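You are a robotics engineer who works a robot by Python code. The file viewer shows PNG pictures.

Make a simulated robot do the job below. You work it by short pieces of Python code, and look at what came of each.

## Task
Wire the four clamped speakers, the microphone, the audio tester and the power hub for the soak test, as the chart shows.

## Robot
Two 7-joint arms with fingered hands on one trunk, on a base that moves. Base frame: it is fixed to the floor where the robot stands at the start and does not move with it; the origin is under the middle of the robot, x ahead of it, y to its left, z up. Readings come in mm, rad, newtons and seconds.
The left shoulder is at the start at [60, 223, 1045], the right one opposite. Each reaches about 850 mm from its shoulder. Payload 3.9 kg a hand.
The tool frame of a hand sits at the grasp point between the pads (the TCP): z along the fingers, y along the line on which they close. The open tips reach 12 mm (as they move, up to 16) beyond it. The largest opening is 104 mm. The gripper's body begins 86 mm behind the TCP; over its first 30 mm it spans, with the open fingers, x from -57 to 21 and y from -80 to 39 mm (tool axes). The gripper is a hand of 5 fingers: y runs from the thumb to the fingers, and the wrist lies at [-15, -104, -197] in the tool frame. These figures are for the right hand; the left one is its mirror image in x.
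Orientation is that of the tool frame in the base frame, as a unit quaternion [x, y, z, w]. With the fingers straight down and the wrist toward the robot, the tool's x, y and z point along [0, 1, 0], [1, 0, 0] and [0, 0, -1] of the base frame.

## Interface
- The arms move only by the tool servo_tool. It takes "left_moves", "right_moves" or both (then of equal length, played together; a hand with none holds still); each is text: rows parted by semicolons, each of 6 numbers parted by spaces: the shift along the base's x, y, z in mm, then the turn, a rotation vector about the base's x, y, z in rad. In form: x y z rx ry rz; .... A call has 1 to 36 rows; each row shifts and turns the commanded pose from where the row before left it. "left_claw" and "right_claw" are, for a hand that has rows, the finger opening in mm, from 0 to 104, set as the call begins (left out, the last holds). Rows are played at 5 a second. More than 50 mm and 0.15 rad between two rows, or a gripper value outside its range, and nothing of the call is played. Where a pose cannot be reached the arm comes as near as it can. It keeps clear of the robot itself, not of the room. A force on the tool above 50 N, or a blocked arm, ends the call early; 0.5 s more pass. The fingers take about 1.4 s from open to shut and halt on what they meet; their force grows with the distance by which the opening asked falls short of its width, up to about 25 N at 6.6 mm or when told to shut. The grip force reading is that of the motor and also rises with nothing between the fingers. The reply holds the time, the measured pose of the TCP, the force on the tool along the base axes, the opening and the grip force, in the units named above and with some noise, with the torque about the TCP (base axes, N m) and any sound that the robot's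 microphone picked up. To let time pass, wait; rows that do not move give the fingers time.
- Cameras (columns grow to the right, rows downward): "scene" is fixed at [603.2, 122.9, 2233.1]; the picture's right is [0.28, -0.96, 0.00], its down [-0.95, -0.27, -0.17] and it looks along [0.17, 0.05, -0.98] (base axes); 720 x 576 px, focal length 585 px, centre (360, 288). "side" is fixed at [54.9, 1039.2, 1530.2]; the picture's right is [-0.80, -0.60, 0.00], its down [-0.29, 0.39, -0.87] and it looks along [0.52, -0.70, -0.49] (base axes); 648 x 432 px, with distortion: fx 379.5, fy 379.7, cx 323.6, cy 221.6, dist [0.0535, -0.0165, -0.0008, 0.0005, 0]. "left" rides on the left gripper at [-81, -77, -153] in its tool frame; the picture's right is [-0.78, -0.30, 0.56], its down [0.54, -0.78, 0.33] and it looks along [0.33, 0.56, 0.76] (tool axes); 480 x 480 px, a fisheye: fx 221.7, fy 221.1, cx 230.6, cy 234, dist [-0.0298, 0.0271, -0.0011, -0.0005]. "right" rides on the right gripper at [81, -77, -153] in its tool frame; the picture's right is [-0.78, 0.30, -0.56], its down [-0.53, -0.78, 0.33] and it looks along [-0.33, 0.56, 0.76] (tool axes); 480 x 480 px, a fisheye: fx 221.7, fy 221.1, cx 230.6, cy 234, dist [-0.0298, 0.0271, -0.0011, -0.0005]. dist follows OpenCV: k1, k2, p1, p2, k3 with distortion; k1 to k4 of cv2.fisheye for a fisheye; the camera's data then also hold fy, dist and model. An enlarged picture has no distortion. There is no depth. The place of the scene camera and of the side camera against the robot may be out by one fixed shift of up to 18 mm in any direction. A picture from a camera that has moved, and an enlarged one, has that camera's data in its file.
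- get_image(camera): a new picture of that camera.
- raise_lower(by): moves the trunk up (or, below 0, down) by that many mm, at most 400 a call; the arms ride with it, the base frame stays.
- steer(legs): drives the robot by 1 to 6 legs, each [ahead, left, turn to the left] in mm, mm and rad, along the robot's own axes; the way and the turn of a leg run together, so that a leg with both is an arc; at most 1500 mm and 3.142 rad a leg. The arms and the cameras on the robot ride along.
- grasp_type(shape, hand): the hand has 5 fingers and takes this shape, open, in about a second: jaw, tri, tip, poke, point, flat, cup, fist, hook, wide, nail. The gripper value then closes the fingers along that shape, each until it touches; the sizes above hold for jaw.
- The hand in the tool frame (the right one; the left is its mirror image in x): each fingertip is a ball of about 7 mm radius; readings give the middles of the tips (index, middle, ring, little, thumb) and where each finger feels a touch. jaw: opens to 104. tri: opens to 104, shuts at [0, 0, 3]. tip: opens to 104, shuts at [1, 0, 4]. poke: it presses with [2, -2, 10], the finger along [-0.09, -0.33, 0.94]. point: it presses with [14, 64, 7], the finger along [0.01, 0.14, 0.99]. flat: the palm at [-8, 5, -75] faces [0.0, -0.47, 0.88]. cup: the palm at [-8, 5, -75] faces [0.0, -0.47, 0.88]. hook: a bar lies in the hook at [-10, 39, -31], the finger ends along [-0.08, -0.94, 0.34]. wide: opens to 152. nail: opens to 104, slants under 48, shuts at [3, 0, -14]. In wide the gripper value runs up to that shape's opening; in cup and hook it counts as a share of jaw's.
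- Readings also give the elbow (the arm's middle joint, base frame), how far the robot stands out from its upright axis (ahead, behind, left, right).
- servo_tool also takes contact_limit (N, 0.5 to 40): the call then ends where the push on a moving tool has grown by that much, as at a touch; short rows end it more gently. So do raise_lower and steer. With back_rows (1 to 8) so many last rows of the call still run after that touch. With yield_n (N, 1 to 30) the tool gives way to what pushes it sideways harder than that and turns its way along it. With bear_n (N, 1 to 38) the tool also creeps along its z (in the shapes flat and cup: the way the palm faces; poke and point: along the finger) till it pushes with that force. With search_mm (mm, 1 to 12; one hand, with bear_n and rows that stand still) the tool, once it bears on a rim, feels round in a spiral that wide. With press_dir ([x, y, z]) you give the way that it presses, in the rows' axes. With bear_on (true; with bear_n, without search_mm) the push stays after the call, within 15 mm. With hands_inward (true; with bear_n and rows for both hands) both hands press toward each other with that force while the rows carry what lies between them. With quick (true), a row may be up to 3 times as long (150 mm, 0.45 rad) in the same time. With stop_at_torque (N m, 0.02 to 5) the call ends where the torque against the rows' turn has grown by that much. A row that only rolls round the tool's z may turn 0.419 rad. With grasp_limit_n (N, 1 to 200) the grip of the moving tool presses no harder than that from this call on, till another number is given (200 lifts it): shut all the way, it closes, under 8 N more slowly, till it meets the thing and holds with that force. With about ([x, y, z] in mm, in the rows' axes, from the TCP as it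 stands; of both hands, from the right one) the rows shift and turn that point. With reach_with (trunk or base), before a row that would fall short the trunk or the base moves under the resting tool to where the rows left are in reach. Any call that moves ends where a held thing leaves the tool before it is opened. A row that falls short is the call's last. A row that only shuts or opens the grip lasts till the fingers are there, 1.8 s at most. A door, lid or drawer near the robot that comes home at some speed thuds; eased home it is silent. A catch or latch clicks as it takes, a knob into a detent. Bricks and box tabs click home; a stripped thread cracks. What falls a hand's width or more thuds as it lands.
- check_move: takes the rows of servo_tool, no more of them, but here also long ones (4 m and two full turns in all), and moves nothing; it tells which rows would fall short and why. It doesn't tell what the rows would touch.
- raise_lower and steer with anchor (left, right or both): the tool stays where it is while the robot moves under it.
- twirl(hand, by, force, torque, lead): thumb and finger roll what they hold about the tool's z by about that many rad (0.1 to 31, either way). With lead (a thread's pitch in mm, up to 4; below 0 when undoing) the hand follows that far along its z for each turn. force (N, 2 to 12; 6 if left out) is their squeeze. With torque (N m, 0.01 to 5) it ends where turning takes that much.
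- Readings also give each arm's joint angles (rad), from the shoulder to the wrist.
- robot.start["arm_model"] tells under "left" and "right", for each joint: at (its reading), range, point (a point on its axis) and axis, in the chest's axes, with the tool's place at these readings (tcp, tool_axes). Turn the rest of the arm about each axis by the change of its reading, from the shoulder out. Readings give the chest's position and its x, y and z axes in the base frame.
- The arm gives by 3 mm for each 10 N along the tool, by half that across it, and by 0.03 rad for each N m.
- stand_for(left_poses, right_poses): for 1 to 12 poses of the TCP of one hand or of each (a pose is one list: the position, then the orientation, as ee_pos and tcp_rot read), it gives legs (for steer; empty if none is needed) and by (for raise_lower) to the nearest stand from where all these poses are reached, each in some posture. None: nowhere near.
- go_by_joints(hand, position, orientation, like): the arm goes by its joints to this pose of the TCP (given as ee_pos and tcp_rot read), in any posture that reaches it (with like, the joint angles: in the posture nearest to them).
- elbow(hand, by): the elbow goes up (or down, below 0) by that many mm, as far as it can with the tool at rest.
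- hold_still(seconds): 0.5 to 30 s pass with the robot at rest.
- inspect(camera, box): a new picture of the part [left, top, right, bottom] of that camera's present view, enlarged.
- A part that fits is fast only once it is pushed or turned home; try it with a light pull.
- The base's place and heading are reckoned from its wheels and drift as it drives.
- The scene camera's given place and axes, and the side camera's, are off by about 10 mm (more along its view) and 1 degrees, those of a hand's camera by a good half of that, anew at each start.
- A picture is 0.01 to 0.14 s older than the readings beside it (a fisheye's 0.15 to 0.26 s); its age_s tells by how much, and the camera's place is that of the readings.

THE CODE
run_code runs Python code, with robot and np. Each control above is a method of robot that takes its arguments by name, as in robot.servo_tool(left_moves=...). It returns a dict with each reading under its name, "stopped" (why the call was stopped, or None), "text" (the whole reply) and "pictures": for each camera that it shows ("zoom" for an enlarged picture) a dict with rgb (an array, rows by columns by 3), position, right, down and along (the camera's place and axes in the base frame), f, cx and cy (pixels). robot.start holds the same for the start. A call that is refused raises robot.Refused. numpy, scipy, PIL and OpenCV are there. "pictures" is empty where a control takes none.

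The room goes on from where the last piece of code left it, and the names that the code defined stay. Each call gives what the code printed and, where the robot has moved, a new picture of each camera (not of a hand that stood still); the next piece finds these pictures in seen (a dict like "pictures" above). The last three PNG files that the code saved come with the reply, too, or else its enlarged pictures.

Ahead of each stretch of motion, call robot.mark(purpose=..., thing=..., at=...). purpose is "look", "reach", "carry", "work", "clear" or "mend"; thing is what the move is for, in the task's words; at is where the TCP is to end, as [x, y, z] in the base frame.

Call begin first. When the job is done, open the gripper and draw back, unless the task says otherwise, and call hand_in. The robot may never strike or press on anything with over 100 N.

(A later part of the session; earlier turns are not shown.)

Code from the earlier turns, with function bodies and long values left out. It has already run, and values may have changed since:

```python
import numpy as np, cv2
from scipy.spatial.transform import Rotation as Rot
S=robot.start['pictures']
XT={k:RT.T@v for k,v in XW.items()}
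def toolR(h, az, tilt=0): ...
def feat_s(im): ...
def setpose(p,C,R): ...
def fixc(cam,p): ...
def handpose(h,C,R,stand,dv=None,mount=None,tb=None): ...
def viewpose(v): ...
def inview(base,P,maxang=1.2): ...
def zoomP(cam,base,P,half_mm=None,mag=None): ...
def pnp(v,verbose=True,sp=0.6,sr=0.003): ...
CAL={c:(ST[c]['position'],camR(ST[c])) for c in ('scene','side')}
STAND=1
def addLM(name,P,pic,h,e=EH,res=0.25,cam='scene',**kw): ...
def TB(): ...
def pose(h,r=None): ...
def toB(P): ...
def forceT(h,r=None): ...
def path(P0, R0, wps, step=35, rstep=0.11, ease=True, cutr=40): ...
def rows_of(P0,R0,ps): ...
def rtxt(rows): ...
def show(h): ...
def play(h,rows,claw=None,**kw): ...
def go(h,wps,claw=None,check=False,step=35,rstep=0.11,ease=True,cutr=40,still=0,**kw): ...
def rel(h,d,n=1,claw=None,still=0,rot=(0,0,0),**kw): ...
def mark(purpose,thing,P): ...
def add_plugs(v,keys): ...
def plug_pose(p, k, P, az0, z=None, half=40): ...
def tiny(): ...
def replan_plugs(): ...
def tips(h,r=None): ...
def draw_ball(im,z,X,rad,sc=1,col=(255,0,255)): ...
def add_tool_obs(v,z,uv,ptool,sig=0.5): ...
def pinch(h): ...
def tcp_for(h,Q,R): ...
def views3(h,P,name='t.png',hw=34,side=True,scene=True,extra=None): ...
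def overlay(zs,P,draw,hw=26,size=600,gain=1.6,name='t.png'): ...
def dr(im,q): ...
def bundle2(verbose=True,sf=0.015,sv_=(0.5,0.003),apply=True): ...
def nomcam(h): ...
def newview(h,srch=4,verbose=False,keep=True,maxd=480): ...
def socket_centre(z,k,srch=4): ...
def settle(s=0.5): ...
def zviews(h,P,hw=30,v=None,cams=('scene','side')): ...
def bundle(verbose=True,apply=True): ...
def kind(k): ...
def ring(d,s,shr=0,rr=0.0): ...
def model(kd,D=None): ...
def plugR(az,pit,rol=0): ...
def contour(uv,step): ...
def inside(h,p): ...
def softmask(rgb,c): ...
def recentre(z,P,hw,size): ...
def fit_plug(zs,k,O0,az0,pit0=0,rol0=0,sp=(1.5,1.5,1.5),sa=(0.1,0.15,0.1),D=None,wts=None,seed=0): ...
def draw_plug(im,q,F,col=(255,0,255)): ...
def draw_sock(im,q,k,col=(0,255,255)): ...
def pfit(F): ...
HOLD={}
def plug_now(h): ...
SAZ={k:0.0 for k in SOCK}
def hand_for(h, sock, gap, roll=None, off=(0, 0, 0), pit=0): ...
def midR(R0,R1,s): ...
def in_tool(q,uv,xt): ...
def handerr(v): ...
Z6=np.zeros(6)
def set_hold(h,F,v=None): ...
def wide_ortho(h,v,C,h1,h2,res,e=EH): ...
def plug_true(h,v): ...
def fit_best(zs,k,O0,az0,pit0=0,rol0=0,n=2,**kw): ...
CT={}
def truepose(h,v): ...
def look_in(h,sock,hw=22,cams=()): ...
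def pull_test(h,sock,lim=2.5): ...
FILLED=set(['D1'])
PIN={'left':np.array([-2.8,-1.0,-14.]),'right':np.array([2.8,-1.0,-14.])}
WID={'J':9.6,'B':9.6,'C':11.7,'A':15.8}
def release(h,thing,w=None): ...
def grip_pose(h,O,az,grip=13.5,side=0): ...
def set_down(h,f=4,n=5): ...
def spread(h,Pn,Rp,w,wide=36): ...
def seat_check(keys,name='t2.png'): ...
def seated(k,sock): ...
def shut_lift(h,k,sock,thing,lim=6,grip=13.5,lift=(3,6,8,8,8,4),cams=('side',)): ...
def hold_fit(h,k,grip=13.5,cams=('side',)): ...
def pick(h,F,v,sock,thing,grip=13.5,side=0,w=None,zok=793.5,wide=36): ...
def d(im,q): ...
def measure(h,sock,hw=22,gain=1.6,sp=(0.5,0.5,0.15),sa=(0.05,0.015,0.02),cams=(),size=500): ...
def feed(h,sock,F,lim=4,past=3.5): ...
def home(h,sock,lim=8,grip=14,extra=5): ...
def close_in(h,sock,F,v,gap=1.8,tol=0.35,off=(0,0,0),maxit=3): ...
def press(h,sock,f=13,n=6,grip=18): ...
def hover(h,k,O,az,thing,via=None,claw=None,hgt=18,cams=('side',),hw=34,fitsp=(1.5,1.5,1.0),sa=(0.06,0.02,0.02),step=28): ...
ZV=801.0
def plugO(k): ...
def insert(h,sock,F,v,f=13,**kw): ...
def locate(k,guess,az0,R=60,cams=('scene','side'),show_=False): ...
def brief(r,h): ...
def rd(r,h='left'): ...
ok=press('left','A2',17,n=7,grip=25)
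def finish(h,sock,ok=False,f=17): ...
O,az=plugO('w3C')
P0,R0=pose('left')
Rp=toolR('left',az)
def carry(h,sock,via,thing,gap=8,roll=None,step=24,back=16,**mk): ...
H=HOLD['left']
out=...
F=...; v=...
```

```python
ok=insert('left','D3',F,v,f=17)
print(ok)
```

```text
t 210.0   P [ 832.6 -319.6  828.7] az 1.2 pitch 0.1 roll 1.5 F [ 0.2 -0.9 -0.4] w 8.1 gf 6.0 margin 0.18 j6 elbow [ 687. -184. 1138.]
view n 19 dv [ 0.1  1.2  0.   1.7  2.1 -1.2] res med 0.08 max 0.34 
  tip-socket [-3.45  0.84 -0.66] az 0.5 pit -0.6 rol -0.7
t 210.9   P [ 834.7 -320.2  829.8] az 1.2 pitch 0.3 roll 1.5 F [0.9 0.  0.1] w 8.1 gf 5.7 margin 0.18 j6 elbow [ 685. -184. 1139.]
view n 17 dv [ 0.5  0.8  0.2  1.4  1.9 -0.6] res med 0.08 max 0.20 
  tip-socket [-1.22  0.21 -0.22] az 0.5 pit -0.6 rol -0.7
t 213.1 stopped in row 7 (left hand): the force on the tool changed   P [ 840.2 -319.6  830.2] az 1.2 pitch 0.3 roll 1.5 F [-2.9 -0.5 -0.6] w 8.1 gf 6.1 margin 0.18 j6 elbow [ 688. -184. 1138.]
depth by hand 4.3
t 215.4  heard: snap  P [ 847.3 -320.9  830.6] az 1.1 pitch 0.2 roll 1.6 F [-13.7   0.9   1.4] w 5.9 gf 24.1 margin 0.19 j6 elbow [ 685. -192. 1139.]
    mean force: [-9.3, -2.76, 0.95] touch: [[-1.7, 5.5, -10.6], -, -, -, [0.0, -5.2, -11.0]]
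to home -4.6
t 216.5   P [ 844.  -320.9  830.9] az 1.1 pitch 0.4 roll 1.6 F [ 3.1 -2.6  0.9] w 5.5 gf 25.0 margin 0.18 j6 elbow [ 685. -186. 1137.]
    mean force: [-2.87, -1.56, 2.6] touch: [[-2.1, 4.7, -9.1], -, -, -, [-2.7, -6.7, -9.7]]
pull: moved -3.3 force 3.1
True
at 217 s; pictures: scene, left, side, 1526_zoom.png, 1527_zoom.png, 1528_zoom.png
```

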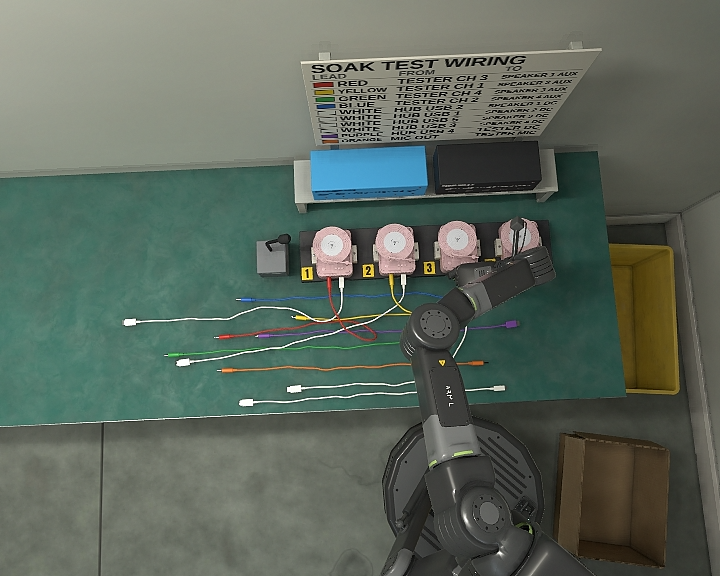

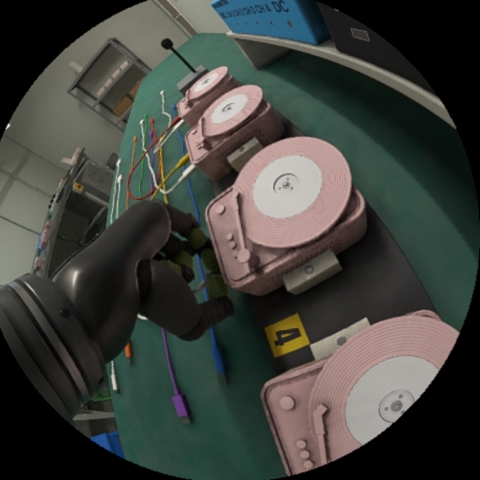

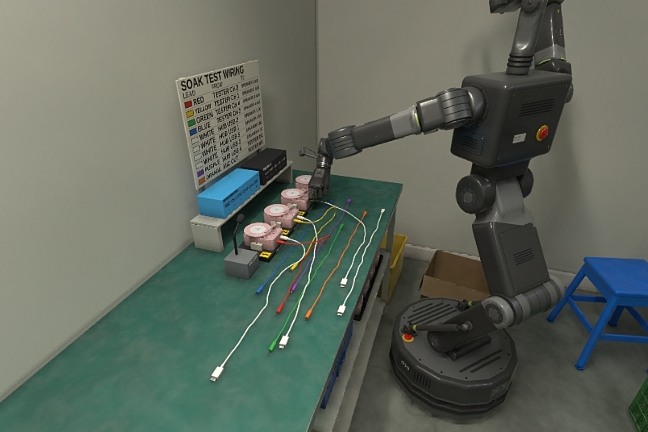

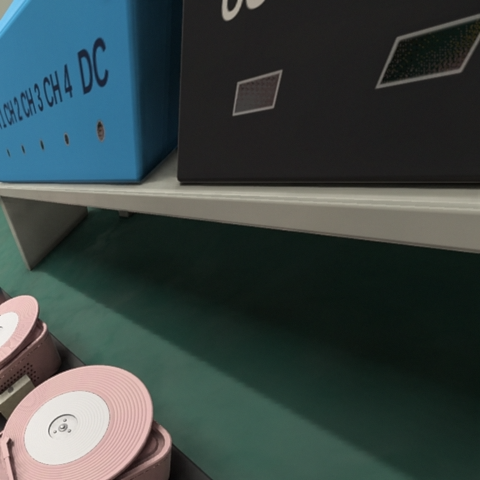

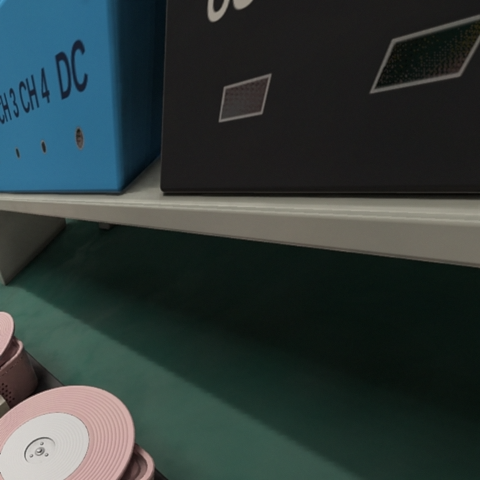

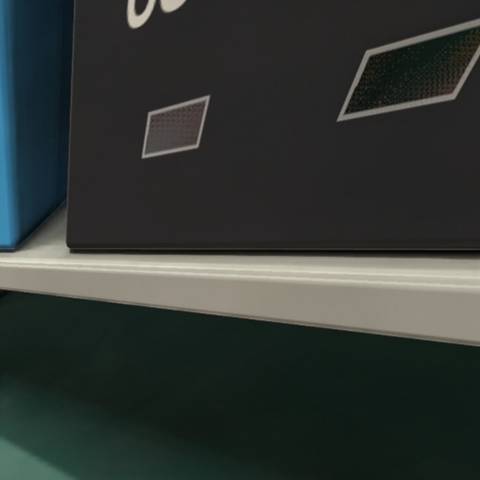

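```python
import inspect as _i
tiny()
```

```text
insp (cam, box, name=None)
crop_stack (items, name, scale=3)
zoom_at (cam, u, v, half)
tile (cam, u, v, half, cw, ch, scale, label='')
least_squares (fun, x0, jac='2-point', bounds=(-inf, inf), method='trf', ftol=1e-08, xtol=1e-08, gtol=1e-08, x_scale=None, loss='linear', f_scale=1.0, diff_step=None, tr_solver=None, tr_options=None, jac_sparsity=None, max_nfev=None, verbose=0, args=(), kwargs=None, callback=None, workers=None)
camR (p)
Kof (p)
projc (p, Pc)
proj (p, P)
rayc (p, uv)
ray (p, uv)
onplane (p, uv, n, c)
onz (p, uv, z)
tri (obs)
zoom_pt (cam, pic, P, mag=6)
cut (z, P, hw, hh, scale=1, mark=True, label='')
colmask (rgb, c)
ckey (k)
body_centre (z, k, P, rad=70)
grid (im, step=50)
up (z, s=2)
add (cam, pic, d, sc=1, off=(0, 0))
res (x, full=False)
corr0 (cam, p)
lineXZ (obs)
fk_chest (h, q)
ik (h, P, Rm, chestP, chestR, q0, iters=60)
d (im, q)
Rz (a)
toolR (h, az, tilt=0)
quat (R)
chest_for (Xb, Yb, hd, zc=1255, lean=0, xo=-32)
ik_sw (h, P, Rm, cP, cR, q0, sw, iters=40)
poses1 (t=0)
rate (h, poses, stand, q0, sws=(1.0, 1.4, 1.8, 2.1), lean=0.1757)
posesS (t)
posesU (t)
upd (r)
brief (r, h)
se2_leg (Xb, Yb, hd)
padto (im, H)
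sample (p, P)
ortho (p, C, e1, e2, h1, h2, res)
feat (im)
feat_s (im)
match (p, name, srch)
setpose (p, C, R)
fixc (cam, p)
handpose (h, C, R, stand, dv=None, mount=None, tb=None)
viewpose (v)
inview (base, P, maxang=1.2)
zoomP (cam, base, P, half_mm=None, mag=None)
newview (h, srch=4, verbose=False, keep=True, maxd=480)
pnp (v, verbose=True, sp=0.6, sr=0.003)
addLM (name, P, pic, h, e=(array([ 0., -1.,  0.]), array([-1.,  0.,  0.])), res=0.25, cam='scene', **kw)
bundle (verbose=True, apply=True)
TB ()
pose (h, r=None)
toB (P)
forceT (h, r=None)
path (P0, R0, wps, step=35, rstep=0.11, ease=True, cutr=40)
rows_of (P0, R0, ps)
rtxt (rows)
show (h)
play (h, rows, claw=None, **kw)
go (h, wps, claw=None, check=False, step=35, rstep=0.11, ease=True, cutr=40, still=0, **kw)
rel (h, d, n=1, claw=None, still=0, rot=(0, 0, 0), **kw)
mark (purpose, thing, P)
add_plugs (v, keys)
plug_pose (p, k, P, az0, z=None, half=40)
tiny ()
replan_plugs ()
tips (h, r=None)
draw_ball (im, z, X, rad, sc=1, col=(255, 0, 255))
add_tool_obs (v, z, uv, ptool, sig=0.5)
pinch (h)
tcp_for (h, Q, R)
views3 (h, P, name='t.png', hw=34, side=True, scene=True, extra=None)
overlay (zs, P, draw, hw=26, size=600, gain=1.6, name='t.png')
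dr (im, q)
socket_centre (z, k, srch=4)
bundle2 (verbose=True, sf=0.015, sv_=(0.5, 0.003), apply=True)
nomcam (h)
settle (s=0.5)
zviews (h, P, hw=30, v=None, cams=('scene', 'side'))
rd (r, h='left')
minimize (fun, x0, args=(), method=None, jac=None, hess=None, hessp=None, bounds=None, constraints=(), tol=None, callback=None, options=None)
map_coordinates (input, coordinates, output=None, order=3, mode='constant', cval=0.0, prefilter=True)
kind (k)
ring (d, s, shr=0, rr=0.0)
model (kd, D=None)
plugR (az, pit, rol=0)
contour (uv, step)
inside (h, p)
softmask (rgb, c, vref=None)
recentre (z, P, hw, size)
fit_plug (zs, k, O0, az0, pit0=0, rol0=0, sp=(1.5, 1.5, 1.5), sa=(0.1, 0.15, 0.1), D=None, wts=None, seed=0, piv=0)
draw_plug (im, q, F, col=(255, 0, 255))
draw_sock (im, q, k, col=(0, 255, 255))
pfit (F)
set_hold (h, F, v=None)
plug_now (h)
hand_for (h, sock, gap, roll=None, off=(0, 0, 0), pit=0)
midR (R0, R1, s)
measure (h, sock, hw=22, gain=1.6, sp=(0.5, 0.5, 0.15), sa=(0.05, 0.015, 0.02), cams=(), size=500)
in_tool (q, uv, xt)
handerr (v)
shut_lift (h, k, sock, thing, lim=6, grip=13.5, lift=(3, 6, 8, 8, 8, 4), cams=('side',))
truepose (h, v)
wide_ortho (h, v, C, h1, h2, res, e=(array([ 0., -1.,  0.]), array([-1.,  0.,  0.])))
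plug_true (h, v)
fit_best (zs, k, O0, az0, pit0=0, rol0=0, n=2, **kw)
look_in (h, sock, hw=22, cams=())
pull_test (h, sock, lim=2.5)
grip_pose (h, O, az, grip=13.5, side=0)
set_down (h, f=4, n=5)
spread (h, Pn, Rp, w, wide=36)
seat_check (keys, name='t2.png')
seated (k, sock)
hold_fit (h, k, grip=13.5, cams=('side',))
pick (h, F, v, sock, thing, grip=13.5, side=0, w=None, zok=793.5, wide=36)
feed (h, sock, F, lim=4, past=3.5)
home (h, sock, lim=8, grip=14, extra=5)
close_in (h, sock, F, v, gap=1.8, tol=0.35, off=(0, 0, 0), maxit=3)
insert (h, sock, F, v, f=13, **kw)
press (h, sock, f=13, n=6, grip=18)
hover (h, k, O, az, thing, via=None, claw=None, hgt=18, cams=('side',), hw=34, fitsp=(1.5, 1.5, 1.0), sa=(0.06, 0.02, 0.02), step=28)
plugO (k)
finish (h, sock, ok=False, f=17)
locate (k, guess, az0, R=60, cams=('scene', 'side'), show_=False)
carry (h, sock, via, thing, gap=8, roll=None, step=24, back=16, **mk)
at 217 s; pictures: t.png
```

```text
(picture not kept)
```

```python
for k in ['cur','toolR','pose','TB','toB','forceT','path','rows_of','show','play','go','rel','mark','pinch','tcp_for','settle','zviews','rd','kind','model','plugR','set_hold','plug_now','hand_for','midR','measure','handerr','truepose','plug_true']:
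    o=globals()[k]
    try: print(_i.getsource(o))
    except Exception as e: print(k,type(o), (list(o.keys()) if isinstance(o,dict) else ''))
tiny()
```

```text
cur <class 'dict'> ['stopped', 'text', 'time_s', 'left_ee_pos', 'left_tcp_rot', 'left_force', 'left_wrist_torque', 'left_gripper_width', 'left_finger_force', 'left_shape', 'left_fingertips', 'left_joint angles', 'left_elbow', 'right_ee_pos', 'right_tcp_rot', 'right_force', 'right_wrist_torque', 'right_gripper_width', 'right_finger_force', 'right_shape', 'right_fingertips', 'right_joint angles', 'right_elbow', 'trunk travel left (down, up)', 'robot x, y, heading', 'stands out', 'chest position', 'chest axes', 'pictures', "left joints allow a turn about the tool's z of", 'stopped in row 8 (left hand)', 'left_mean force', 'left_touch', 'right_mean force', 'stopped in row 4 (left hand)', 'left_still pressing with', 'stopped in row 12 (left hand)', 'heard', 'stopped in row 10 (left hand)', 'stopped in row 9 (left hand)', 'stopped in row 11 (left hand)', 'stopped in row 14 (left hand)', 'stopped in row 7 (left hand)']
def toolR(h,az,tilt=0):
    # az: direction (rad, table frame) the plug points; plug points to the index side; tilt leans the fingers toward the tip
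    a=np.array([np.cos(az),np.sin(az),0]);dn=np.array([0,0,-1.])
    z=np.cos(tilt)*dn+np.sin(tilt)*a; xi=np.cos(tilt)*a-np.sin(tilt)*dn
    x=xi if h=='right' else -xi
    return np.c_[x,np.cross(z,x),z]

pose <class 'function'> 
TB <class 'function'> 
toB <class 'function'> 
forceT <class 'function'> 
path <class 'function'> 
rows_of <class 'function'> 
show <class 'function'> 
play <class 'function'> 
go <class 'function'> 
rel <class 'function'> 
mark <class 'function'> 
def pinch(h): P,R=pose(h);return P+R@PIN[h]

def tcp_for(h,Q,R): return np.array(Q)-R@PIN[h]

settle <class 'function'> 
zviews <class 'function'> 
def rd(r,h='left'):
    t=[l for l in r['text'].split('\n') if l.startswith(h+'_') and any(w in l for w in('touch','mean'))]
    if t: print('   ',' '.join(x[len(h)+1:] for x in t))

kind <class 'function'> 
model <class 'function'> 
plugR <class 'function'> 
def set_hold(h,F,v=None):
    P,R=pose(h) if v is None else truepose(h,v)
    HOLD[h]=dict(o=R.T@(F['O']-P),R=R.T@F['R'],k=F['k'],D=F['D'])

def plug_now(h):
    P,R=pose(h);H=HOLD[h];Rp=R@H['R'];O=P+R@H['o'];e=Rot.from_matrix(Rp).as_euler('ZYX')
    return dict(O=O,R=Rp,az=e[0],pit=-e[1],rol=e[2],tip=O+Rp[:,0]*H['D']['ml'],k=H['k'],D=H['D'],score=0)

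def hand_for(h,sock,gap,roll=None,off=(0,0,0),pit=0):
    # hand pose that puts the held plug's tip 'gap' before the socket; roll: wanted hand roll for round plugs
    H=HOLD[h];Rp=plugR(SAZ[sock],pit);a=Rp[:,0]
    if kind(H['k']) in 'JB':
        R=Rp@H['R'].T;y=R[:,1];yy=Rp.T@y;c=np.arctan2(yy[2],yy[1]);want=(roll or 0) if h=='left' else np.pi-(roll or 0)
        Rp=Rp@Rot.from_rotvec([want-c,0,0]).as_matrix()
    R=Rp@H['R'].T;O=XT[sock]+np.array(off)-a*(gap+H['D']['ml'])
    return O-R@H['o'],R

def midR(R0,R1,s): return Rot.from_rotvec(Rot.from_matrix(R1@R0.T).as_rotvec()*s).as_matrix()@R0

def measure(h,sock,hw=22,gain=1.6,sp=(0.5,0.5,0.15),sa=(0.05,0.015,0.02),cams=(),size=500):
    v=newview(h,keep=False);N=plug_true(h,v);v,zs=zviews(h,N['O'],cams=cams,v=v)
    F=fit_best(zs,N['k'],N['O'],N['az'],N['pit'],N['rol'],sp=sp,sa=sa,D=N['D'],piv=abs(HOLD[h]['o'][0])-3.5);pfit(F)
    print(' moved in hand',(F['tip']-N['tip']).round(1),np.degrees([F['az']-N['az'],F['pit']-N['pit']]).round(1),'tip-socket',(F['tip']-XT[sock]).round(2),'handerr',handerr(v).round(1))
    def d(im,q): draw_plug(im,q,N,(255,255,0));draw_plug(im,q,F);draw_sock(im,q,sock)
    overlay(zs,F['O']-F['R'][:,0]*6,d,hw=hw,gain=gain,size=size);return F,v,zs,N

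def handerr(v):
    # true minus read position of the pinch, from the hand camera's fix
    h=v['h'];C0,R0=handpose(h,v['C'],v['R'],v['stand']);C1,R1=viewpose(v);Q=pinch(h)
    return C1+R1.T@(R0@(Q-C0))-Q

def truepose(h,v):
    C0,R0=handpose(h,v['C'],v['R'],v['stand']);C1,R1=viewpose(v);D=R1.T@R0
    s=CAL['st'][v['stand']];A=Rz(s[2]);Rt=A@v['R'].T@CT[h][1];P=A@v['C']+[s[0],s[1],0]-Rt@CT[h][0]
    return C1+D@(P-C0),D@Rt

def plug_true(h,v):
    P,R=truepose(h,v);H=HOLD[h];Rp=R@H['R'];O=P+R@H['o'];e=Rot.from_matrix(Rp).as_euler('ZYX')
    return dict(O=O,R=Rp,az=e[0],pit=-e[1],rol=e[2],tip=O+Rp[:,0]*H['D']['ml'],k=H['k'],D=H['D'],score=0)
at 217 s; pictures: t.png
```

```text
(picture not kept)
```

```python
tiny()
```

```text
at 217 s; pictures: t.png
```

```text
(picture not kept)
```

```python
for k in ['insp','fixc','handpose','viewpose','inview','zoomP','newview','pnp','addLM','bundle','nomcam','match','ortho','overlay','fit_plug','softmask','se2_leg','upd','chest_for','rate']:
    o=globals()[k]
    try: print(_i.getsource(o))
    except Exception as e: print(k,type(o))
tiny()
```

```text
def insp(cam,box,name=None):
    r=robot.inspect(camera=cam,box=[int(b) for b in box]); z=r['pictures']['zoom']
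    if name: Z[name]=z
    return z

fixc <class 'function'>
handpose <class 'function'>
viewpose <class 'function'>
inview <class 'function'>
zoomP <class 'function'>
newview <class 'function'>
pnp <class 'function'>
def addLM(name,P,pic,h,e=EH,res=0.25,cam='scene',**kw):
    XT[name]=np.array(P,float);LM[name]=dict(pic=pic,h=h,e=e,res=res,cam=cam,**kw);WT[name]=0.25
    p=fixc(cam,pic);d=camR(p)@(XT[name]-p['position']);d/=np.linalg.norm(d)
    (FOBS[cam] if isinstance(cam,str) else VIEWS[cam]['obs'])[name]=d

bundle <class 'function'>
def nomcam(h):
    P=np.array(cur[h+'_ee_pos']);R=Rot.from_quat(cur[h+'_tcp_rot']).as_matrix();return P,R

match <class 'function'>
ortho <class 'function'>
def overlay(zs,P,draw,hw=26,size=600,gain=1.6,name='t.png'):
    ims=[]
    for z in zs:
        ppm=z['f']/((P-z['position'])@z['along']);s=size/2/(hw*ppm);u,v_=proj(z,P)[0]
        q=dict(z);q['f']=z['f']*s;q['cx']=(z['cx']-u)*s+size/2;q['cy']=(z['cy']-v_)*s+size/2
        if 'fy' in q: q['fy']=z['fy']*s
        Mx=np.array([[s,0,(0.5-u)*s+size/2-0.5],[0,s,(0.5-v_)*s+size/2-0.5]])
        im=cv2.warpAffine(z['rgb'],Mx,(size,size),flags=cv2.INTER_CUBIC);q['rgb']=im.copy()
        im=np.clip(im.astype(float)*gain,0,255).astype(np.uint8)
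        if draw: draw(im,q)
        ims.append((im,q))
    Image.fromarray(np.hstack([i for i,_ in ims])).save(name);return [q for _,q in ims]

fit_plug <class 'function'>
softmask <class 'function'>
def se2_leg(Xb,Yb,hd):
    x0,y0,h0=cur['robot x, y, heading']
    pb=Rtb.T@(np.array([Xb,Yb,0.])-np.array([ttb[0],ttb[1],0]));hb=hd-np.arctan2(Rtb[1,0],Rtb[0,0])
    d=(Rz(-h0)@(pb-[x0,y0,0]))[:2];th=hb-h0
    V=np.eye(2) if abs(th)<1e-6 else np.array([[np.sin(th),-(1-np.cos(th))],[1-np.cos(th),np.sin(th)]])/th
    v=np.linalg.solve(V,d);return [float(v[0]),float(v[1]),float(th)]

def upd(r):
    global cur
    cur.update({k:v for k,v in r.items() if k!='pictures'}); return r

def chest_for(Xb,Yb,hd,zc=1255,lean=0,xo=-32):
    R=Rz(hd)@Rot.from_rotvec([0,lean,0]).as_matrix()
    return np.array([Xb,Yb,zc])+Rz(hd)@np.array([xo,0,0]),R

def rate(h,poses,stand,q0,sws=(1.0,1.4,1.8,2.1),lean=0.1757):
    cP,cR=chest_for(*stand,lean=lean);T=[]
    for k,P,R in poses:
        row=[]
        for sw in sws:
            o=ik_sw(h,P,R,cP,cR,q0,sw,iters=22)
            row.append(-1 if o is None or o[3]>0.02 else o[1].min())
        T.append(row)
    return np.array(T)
at 217 s; pictures: t.png
```

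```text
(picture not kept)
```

```python
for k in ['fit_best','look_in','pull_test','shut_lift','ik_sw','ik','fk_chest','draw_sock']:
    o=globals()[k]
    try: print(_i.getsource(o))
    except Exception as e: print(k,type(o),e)
np.set_printoptions(suppress=True,precision=3,linewidth=160)
print('PIN',PIN);print('WID',WID);print('SAZ',SAZ);print('CT',CT);print('CAL',CAL);print('STAND',STAND)
print({k:v.round(1).tolist() for k,v in XT.items()})
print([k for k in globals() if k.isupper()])
tiny()
```

```text
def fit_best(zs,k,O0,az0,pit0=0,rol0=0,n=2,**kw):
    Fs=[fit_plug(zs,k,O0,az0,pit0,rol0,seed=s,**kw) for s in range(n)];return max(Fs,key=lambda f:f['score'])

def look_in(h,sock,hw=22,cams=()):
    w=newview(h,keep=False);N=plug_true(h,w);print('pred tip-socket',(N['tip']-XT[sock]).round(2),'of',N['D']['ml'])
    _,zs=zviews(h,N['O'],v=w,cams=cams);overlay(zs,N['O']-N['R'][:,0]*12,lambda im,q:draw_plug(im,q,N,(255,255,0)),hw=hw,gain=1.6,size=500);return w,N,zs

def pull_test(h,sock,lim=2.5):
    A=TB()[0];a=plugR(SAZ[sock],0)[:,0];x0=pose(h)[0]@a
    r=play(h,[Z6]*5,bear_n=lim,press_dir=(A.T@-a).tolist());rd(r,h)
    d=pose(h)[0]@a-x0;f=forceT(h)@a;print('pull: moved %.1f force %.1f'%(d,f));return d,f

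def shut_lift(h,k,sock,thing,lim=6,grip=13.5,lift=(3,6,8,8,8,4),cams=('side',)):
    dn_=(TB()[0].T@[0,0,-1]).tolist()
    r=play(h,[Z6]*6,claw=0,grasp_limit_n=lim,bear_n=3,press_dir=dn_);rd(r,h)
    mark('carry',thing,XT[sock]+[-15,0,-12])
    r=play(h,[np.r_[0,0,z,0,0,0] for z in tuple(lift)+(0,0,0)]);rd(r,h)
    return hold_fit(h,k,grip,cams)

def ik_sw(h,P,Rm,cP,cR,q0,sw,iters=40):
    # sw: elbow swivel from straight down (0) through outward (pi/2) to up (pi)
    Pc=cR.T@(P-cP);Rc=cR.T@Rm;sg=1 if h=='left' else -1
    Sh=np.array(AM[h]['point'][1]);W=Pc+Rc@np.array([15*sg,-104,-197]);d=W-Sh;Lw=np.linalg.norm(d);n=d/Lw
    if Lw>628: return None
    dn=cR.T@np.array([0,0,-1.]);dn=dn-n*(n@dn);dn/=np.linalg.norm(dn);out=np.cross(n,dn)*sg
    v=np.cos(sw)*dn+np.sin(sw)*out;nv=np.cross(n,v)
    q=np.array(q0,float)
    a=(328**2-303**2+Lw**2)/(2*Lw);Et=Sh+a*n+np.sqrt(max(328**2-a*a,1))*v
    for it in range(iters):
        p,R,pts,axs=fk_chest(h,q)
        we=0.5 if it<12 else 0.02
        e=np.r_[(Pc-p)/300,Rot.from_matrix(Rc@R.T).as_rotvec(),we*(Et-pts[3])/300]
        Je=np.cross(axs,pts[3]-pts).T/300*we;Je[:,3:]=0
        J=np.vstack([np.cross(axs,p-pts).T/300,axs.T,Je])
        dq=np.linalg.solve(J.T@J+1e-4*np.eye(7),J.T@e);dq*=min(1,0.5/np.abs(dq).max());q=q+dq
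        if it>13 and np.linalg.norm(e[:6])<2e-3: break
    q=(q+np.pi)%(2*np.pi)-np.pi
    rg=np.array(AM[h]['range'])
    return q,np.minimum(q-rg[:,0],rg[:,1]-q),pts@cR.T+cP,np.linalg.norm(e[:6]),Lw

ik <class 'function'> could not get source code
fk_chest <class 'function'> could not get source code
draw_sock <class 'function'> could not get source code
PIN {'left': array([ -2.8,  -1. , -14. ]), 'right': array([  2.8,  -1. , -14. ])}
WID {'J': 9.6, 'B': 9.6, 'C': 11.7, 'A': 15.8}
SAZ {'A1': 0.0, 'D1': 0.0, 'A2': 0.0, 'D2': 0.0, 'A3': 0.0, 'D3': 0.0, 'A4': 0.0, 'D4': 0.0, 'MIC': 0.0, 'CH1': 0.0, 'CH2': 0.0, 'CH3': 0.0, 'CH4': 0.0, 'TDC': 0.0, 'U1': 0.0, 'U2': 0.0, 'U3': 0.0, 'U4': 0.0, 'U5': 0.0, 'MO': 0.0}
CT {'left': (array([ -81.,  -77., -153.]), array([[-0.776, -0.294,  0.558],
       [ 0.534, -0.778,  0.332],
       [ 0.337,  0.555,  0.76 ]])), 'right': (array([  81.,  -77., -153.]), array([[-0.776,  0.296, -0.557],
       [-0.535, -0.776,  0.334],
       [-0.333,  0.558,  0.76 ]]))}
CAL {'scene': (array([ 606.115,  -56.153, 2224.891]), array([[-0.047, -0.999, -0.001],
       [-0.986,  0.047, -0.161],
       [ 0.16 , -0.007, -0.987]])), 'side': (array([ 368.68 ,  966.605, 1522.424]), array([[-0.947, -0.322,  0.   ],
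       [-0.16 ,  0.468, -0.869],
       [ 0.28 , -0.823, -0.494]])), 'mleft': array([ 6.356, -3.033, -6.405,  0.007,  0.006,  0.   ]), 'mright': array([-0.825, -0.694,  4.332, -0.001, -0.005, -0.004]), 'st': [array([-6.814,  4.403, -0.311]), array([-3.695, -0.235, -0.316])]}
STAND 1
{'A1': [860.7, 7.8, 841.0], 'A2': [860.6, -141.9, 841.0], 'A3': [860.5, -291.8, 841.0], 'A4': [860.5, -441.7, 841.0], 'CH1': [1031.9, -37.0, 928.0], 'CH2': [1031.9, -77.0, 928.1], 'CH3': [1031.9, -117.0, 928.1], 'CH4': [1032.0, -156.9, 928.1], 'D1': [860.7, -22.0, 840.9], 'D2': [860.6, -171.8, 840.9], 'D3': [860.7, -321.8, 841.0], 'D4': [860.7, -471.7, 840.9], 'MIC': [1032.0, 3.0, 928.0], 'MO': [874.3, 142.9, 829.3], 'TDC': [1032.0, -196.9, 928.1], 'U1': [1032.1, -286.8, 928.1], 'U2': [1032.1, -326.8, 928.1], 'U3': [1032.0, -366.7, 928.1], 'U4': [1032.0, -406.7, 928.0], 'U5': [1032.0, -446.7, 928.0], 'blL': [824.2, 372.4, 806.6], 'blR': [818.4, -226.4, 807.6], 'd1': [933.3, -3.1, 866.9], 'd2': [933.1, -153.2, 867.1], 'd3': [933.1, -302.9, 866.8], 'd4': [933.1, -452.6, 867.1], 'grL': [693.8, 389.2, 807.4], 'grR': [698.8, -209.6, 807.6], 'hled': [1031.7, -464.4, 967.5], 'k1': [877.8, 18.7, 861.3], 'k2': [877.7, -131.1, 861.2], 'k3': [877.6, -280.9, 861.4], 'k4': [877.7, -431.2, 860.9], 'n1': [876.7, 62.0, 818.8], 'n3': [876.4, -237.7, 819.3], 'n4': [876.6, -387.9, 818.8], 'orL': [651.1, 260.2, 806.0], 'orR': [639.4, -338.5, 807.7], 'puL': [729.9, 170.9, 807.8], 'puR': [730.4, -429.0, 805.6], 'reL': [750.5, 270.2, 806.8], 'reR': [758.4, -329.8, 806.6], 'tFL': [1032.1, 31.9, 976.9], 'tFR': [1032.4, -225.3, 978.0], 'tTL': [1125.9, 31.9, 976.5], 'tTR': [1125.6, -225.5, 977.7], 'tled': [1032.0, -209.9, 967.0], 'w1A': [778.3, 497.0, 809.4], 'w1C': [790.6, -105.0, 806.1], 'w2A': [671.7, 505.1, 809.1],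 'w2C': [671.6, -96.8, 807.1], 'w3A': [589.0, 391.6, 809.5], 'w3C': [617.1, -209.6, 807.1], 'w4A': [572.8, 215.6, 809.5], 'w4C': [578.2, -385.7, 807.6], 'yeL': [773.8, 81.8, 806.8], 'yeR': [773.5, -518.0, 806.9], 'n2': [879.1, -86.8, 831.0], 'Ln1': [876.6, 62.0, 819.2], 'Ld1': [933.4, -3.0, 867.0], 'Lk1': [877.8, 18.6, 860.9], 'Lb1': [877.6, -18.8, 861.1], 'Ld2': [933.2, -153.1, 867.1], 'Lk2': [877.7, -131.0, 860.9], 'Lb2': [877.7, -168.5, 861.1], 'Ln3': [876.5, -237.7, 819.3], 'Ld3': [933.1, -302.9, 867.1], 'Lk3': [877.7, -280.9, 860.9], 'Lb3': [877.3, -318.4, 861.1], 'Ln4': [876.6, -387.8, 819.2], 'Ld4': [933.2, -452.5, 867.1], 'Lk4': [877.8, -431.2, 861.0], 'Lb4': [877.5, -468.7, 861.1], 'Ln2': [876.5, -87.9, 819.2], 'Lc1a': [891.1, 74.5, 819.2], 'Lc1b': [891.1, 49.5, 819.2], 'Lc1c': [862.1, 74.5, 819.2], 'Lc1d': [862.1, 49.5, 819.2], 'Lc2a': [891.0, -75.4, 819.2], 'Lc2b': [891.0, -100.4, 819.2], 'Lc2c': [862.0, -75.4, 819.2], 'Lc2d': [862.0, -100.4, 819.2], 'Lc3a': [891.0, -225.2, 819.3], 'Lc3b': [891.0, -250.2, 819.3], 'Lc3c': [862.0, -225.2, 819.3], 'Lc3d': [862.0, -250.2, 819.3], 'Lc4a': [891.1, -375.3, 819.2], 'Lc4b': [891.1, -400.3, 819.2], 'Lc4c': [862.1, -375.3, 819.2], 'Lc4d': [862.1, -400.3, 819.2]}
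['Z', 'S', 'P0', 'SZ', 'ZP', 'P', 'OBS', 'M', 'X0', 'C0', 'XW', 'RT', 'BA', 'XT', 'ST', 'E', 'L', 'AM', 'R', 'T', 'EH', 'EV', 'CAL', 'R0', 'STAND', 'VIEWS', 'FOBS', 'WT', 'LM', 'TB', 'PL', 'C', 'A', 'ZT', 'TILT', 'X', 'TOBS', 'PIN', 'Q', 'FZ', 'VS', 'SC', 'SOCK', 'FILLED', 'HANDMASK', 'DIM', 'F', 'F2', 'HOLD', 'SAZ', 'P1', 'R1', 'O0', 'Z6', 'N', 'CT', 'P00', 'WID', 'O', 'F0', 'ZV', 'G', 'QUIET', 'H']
at 217 s; pictures: t.png
```

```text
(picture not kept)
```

```python
release('left','white lead 3')
P=XT['grR'].copy()
zs=[fixc(c,zoomP(c,fixc(c,S[c]),P,mag=6)) for c in ('scene','side')]
O,az=plugO('grR');print(O,az)
G=fit_best(zs[1:],'grR',np.r_[O[:2],ZV+4.8],az,sp=(2,2,0.3),sa=(0.08,0.02,0.02));pfit(G)
overlay(zs,O,lambda im,q:draw_plug(im,q,G),hw=90,gain=1.2,size=600);
```

```text
t 218.3   P [ 842.1 -319.9  829.7] az 1.2 pitch 0.0 roll 1.6 F [ 0.1 -0.7 -0.1] w 19.3 gf 0.0 margin 0.18 j6 elbow [ 686. -188. 1137.]
[ 699.657 -223.708  804.7  ] -1.5678865027398612
 plug O [ 699.6 -223.9  805.8] tip [ 699.78 -237.53  805.97] az -89.1 pit 0.7 rol 0.0 score 17
at 218 s; pictures: scene, left, side, t.png
```

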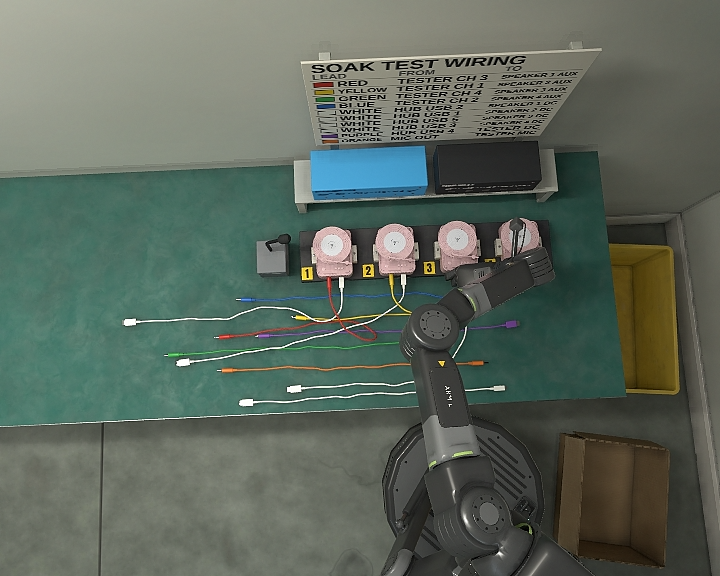

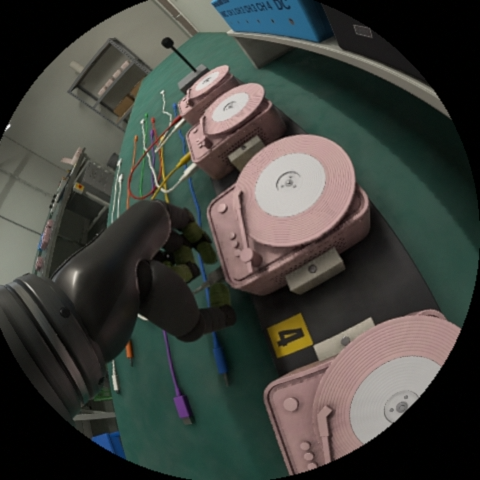

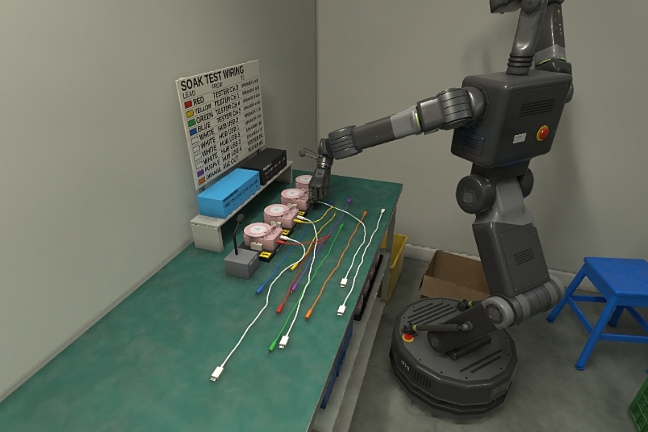

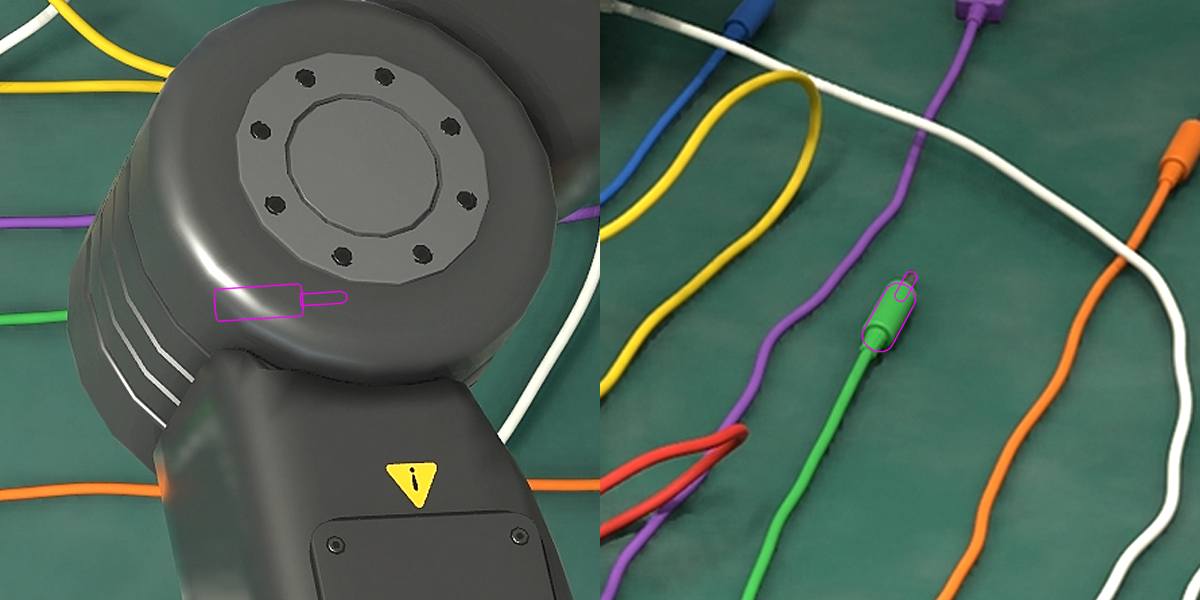

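```python
P0,R0=pose('left');Rp=toolR('left',G['az'])
F,v=hover('left','grR',G['O'],G['az'],'green lead',via=[(P0+[-8,0,34],R0),(np.array([770,-260,882.]),midR(R0,Rp,0.55))],claw=None)
```

```text
t 223.1   P [ 701.3 -209.8  810.1] az -89.2 pitch 0.2 roll 0.1 F [ 0.3 -0.5 -0.3] w 19.3 gf 0.0 margin 0.33 j4 elbow [ 613.    7. 1231.]
view n 23 dv [ 0.3  0.5 -0.6  2.1 -0.3  0.2] res med 0.09 max 0.23 
 plug O [ 700.  -224.2  805.8] tip [ 700.1  -237.8   805.96] az -89.4 pit 0.6 rol 0.0 score 55
 expected [ 699.6 -223.9  805.8] handerr [-0.4 -0.3  0.3]
at 223 s; pictures: scene, left, side, t.png
```

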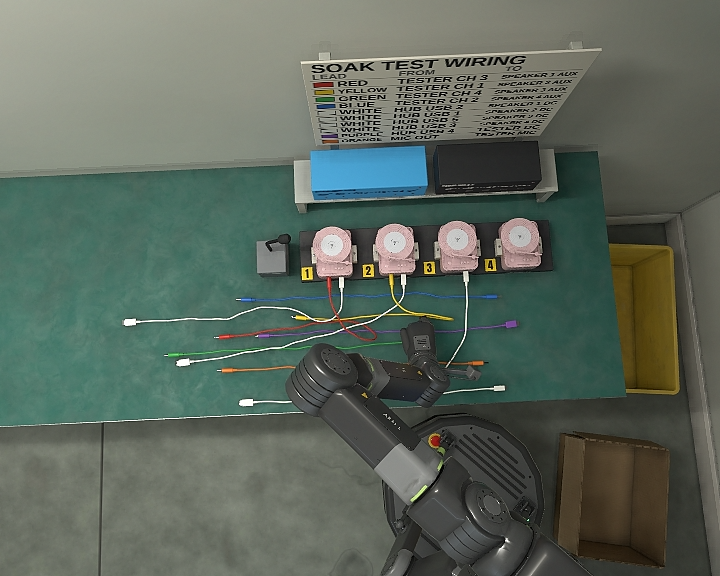

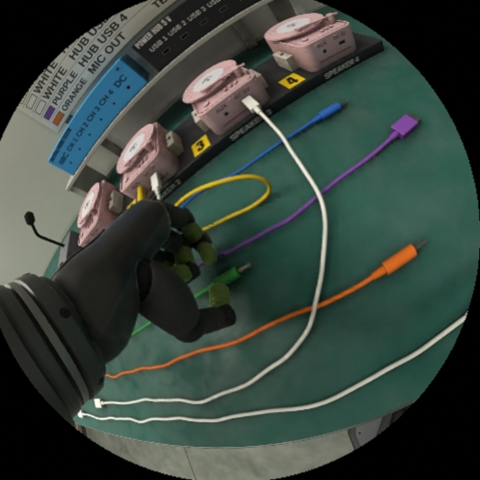

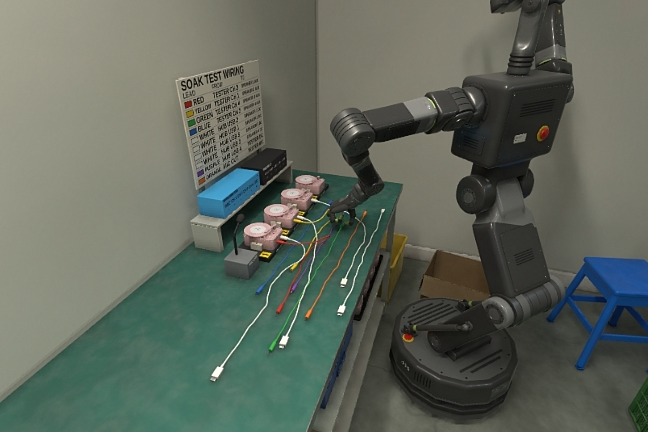

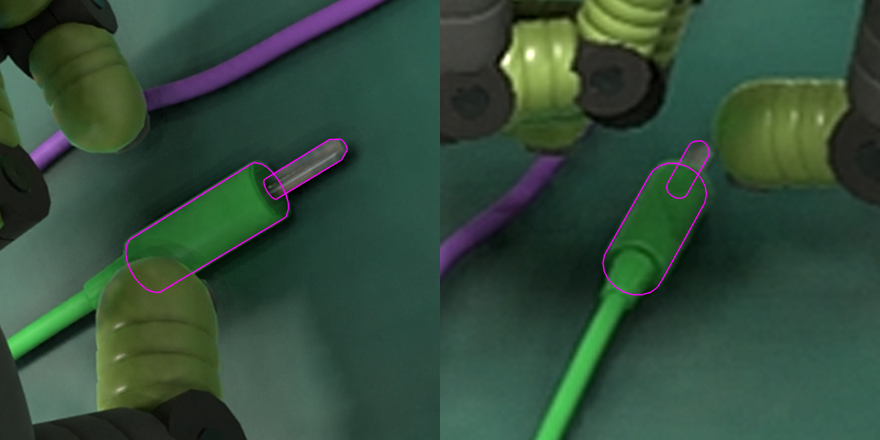

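```python
F=pick('left',F,v,'A3','green lead',grip=15)
```

```text
t 224.4   P [ 701.8 -205.6  797.9] az -89.2 pitch 0.2 roll 0.1 F [0.1 1.5 0. ] w 14.9 gf 0.0 margin 0.37 j4 elbow [ 616.    5. 1225.]
t 225.8   P [ 702.  -205.8  792.5] az -89.2 pitch 0.4 roll 0.3 F [0.2 0.2 2.9] w 16.3 gf 0.0 margin 0.39 j4 elbow [ 618.    3. 1225.]
    mean force: [0.23, -0.13, 1.52] touch: [[-6.3, 14.9, -6.8], -, -, -, [-1.7, -14.6, -7.0]]
t 227.6   P [ 700.5 -203.8  792.8] az -89.2 pitch 0.3 roll 0.2 F [2.4 1.9 3.2] w 7.6 gf 5.9 margin 0.38 j4 elbow [ 618.    3. 1225.]
    mean force: [1.63, 1.16, 3.15] touch: [[-3.5, 4.6, -12.0], -, -, -, [-2.8, -4.2, -13.9]]
t 230.1   P [ 701.  -206.   829.5] az -89.2 pitch 0.3 roll 0.1 F [-0.4 -0.7 -0.8] w 5.3 gf 5.9 margin 0.28 j4 elbow [ 607.   17. 1249.]
    mean force: [-0.21, 0.01, -0.36] touch: [[-2.9, 4.6, -12.3], -, -, -, [-2.9, -5.6, -12.2]]
view n 27 dv [ 0.  -1.4  1.5  1.  -0.6 -1.4] res med 0.10 max 0.43 
 plug O [ 700.3 -224.8  841.2] tip [ 700.1  -238.37  841.08] az -91.0 pit -0.3 rol 0.0 score 53
 hold [-18.7  -2.  -11.6] [-1.6 -0.3  0. ]
at 230 s; pictures: scene, left, side, t.png
```

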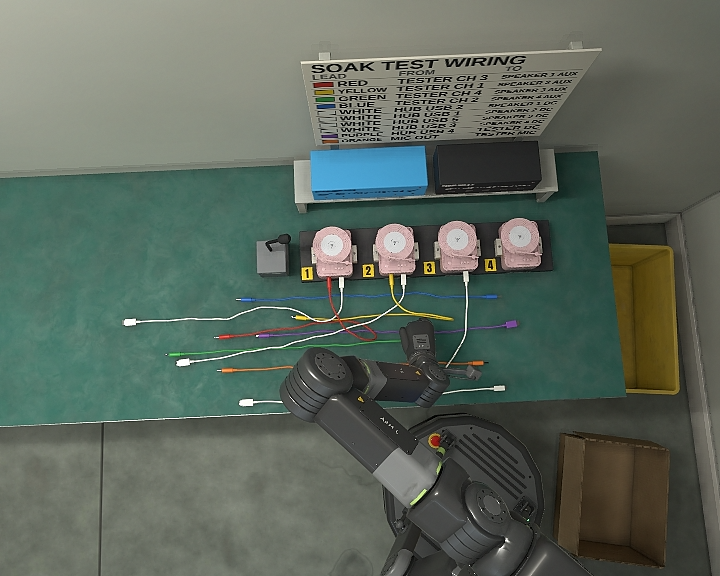

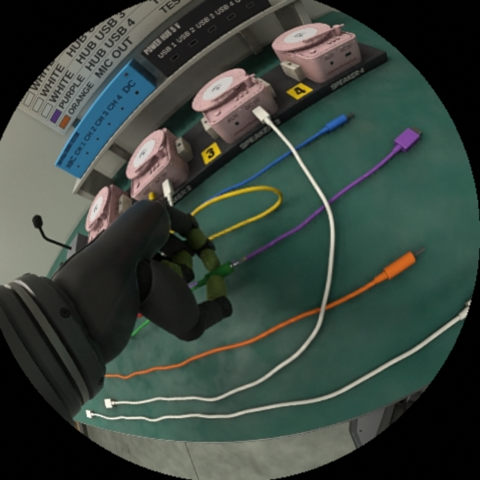

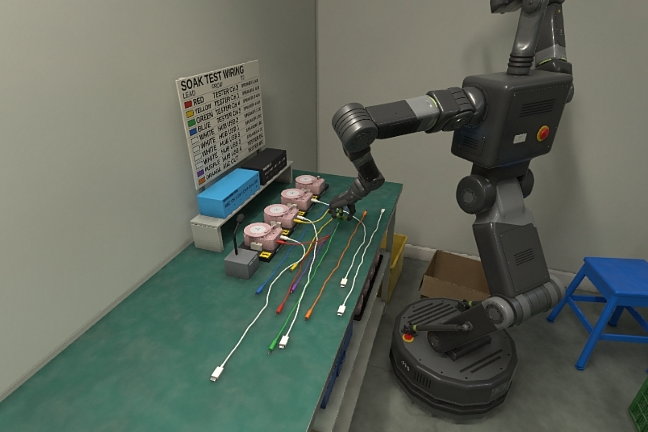

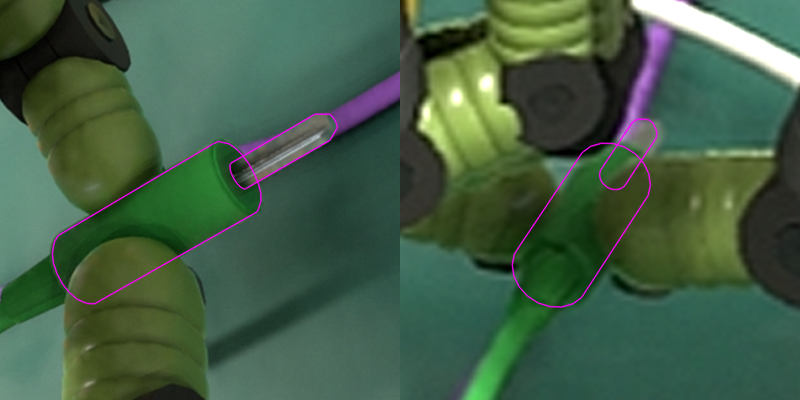

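```python
out=carry('left','A3',[((720,-245,858),0.35),((770,-285,858),0.85)],'green lead',roll=-0.26)
if out: F,v,zs,N=out
```

```text
t 234.4   P [ 821.8 -293.6  827.8] az 1.2 pitch -0.1 roll -15.1 F [-1.1  0.1  0.7] w 5.3 gf 6.0 margin 0.25 j7 elbow [ 670. -102. 1164.]
    mean force: [0.15, 0.37, 0.0] touch: [[-2.2, 3.6, -11.3], -, -, -, [-3.6, -4.9, -14.1]]
view n 18 dv [ 0.9  0.4  0.2  1.2  2.  -2. ] res med 0.10 max 0.20 
 plug O [ 840.  -291.4  839.5] tip [ 853.55 -292.57  839.12] az -4.8 pit -1.5 rol -15.3 score 44
 moved in hand [-0.2 -2.  -0.7] [-4.1 -1.4] tip-socket [-6.97 -0.75 -1.88] handerr [ 0.9 -0.7 -0.9]
at 235 s; pictures: scene, left, side, t.png
```

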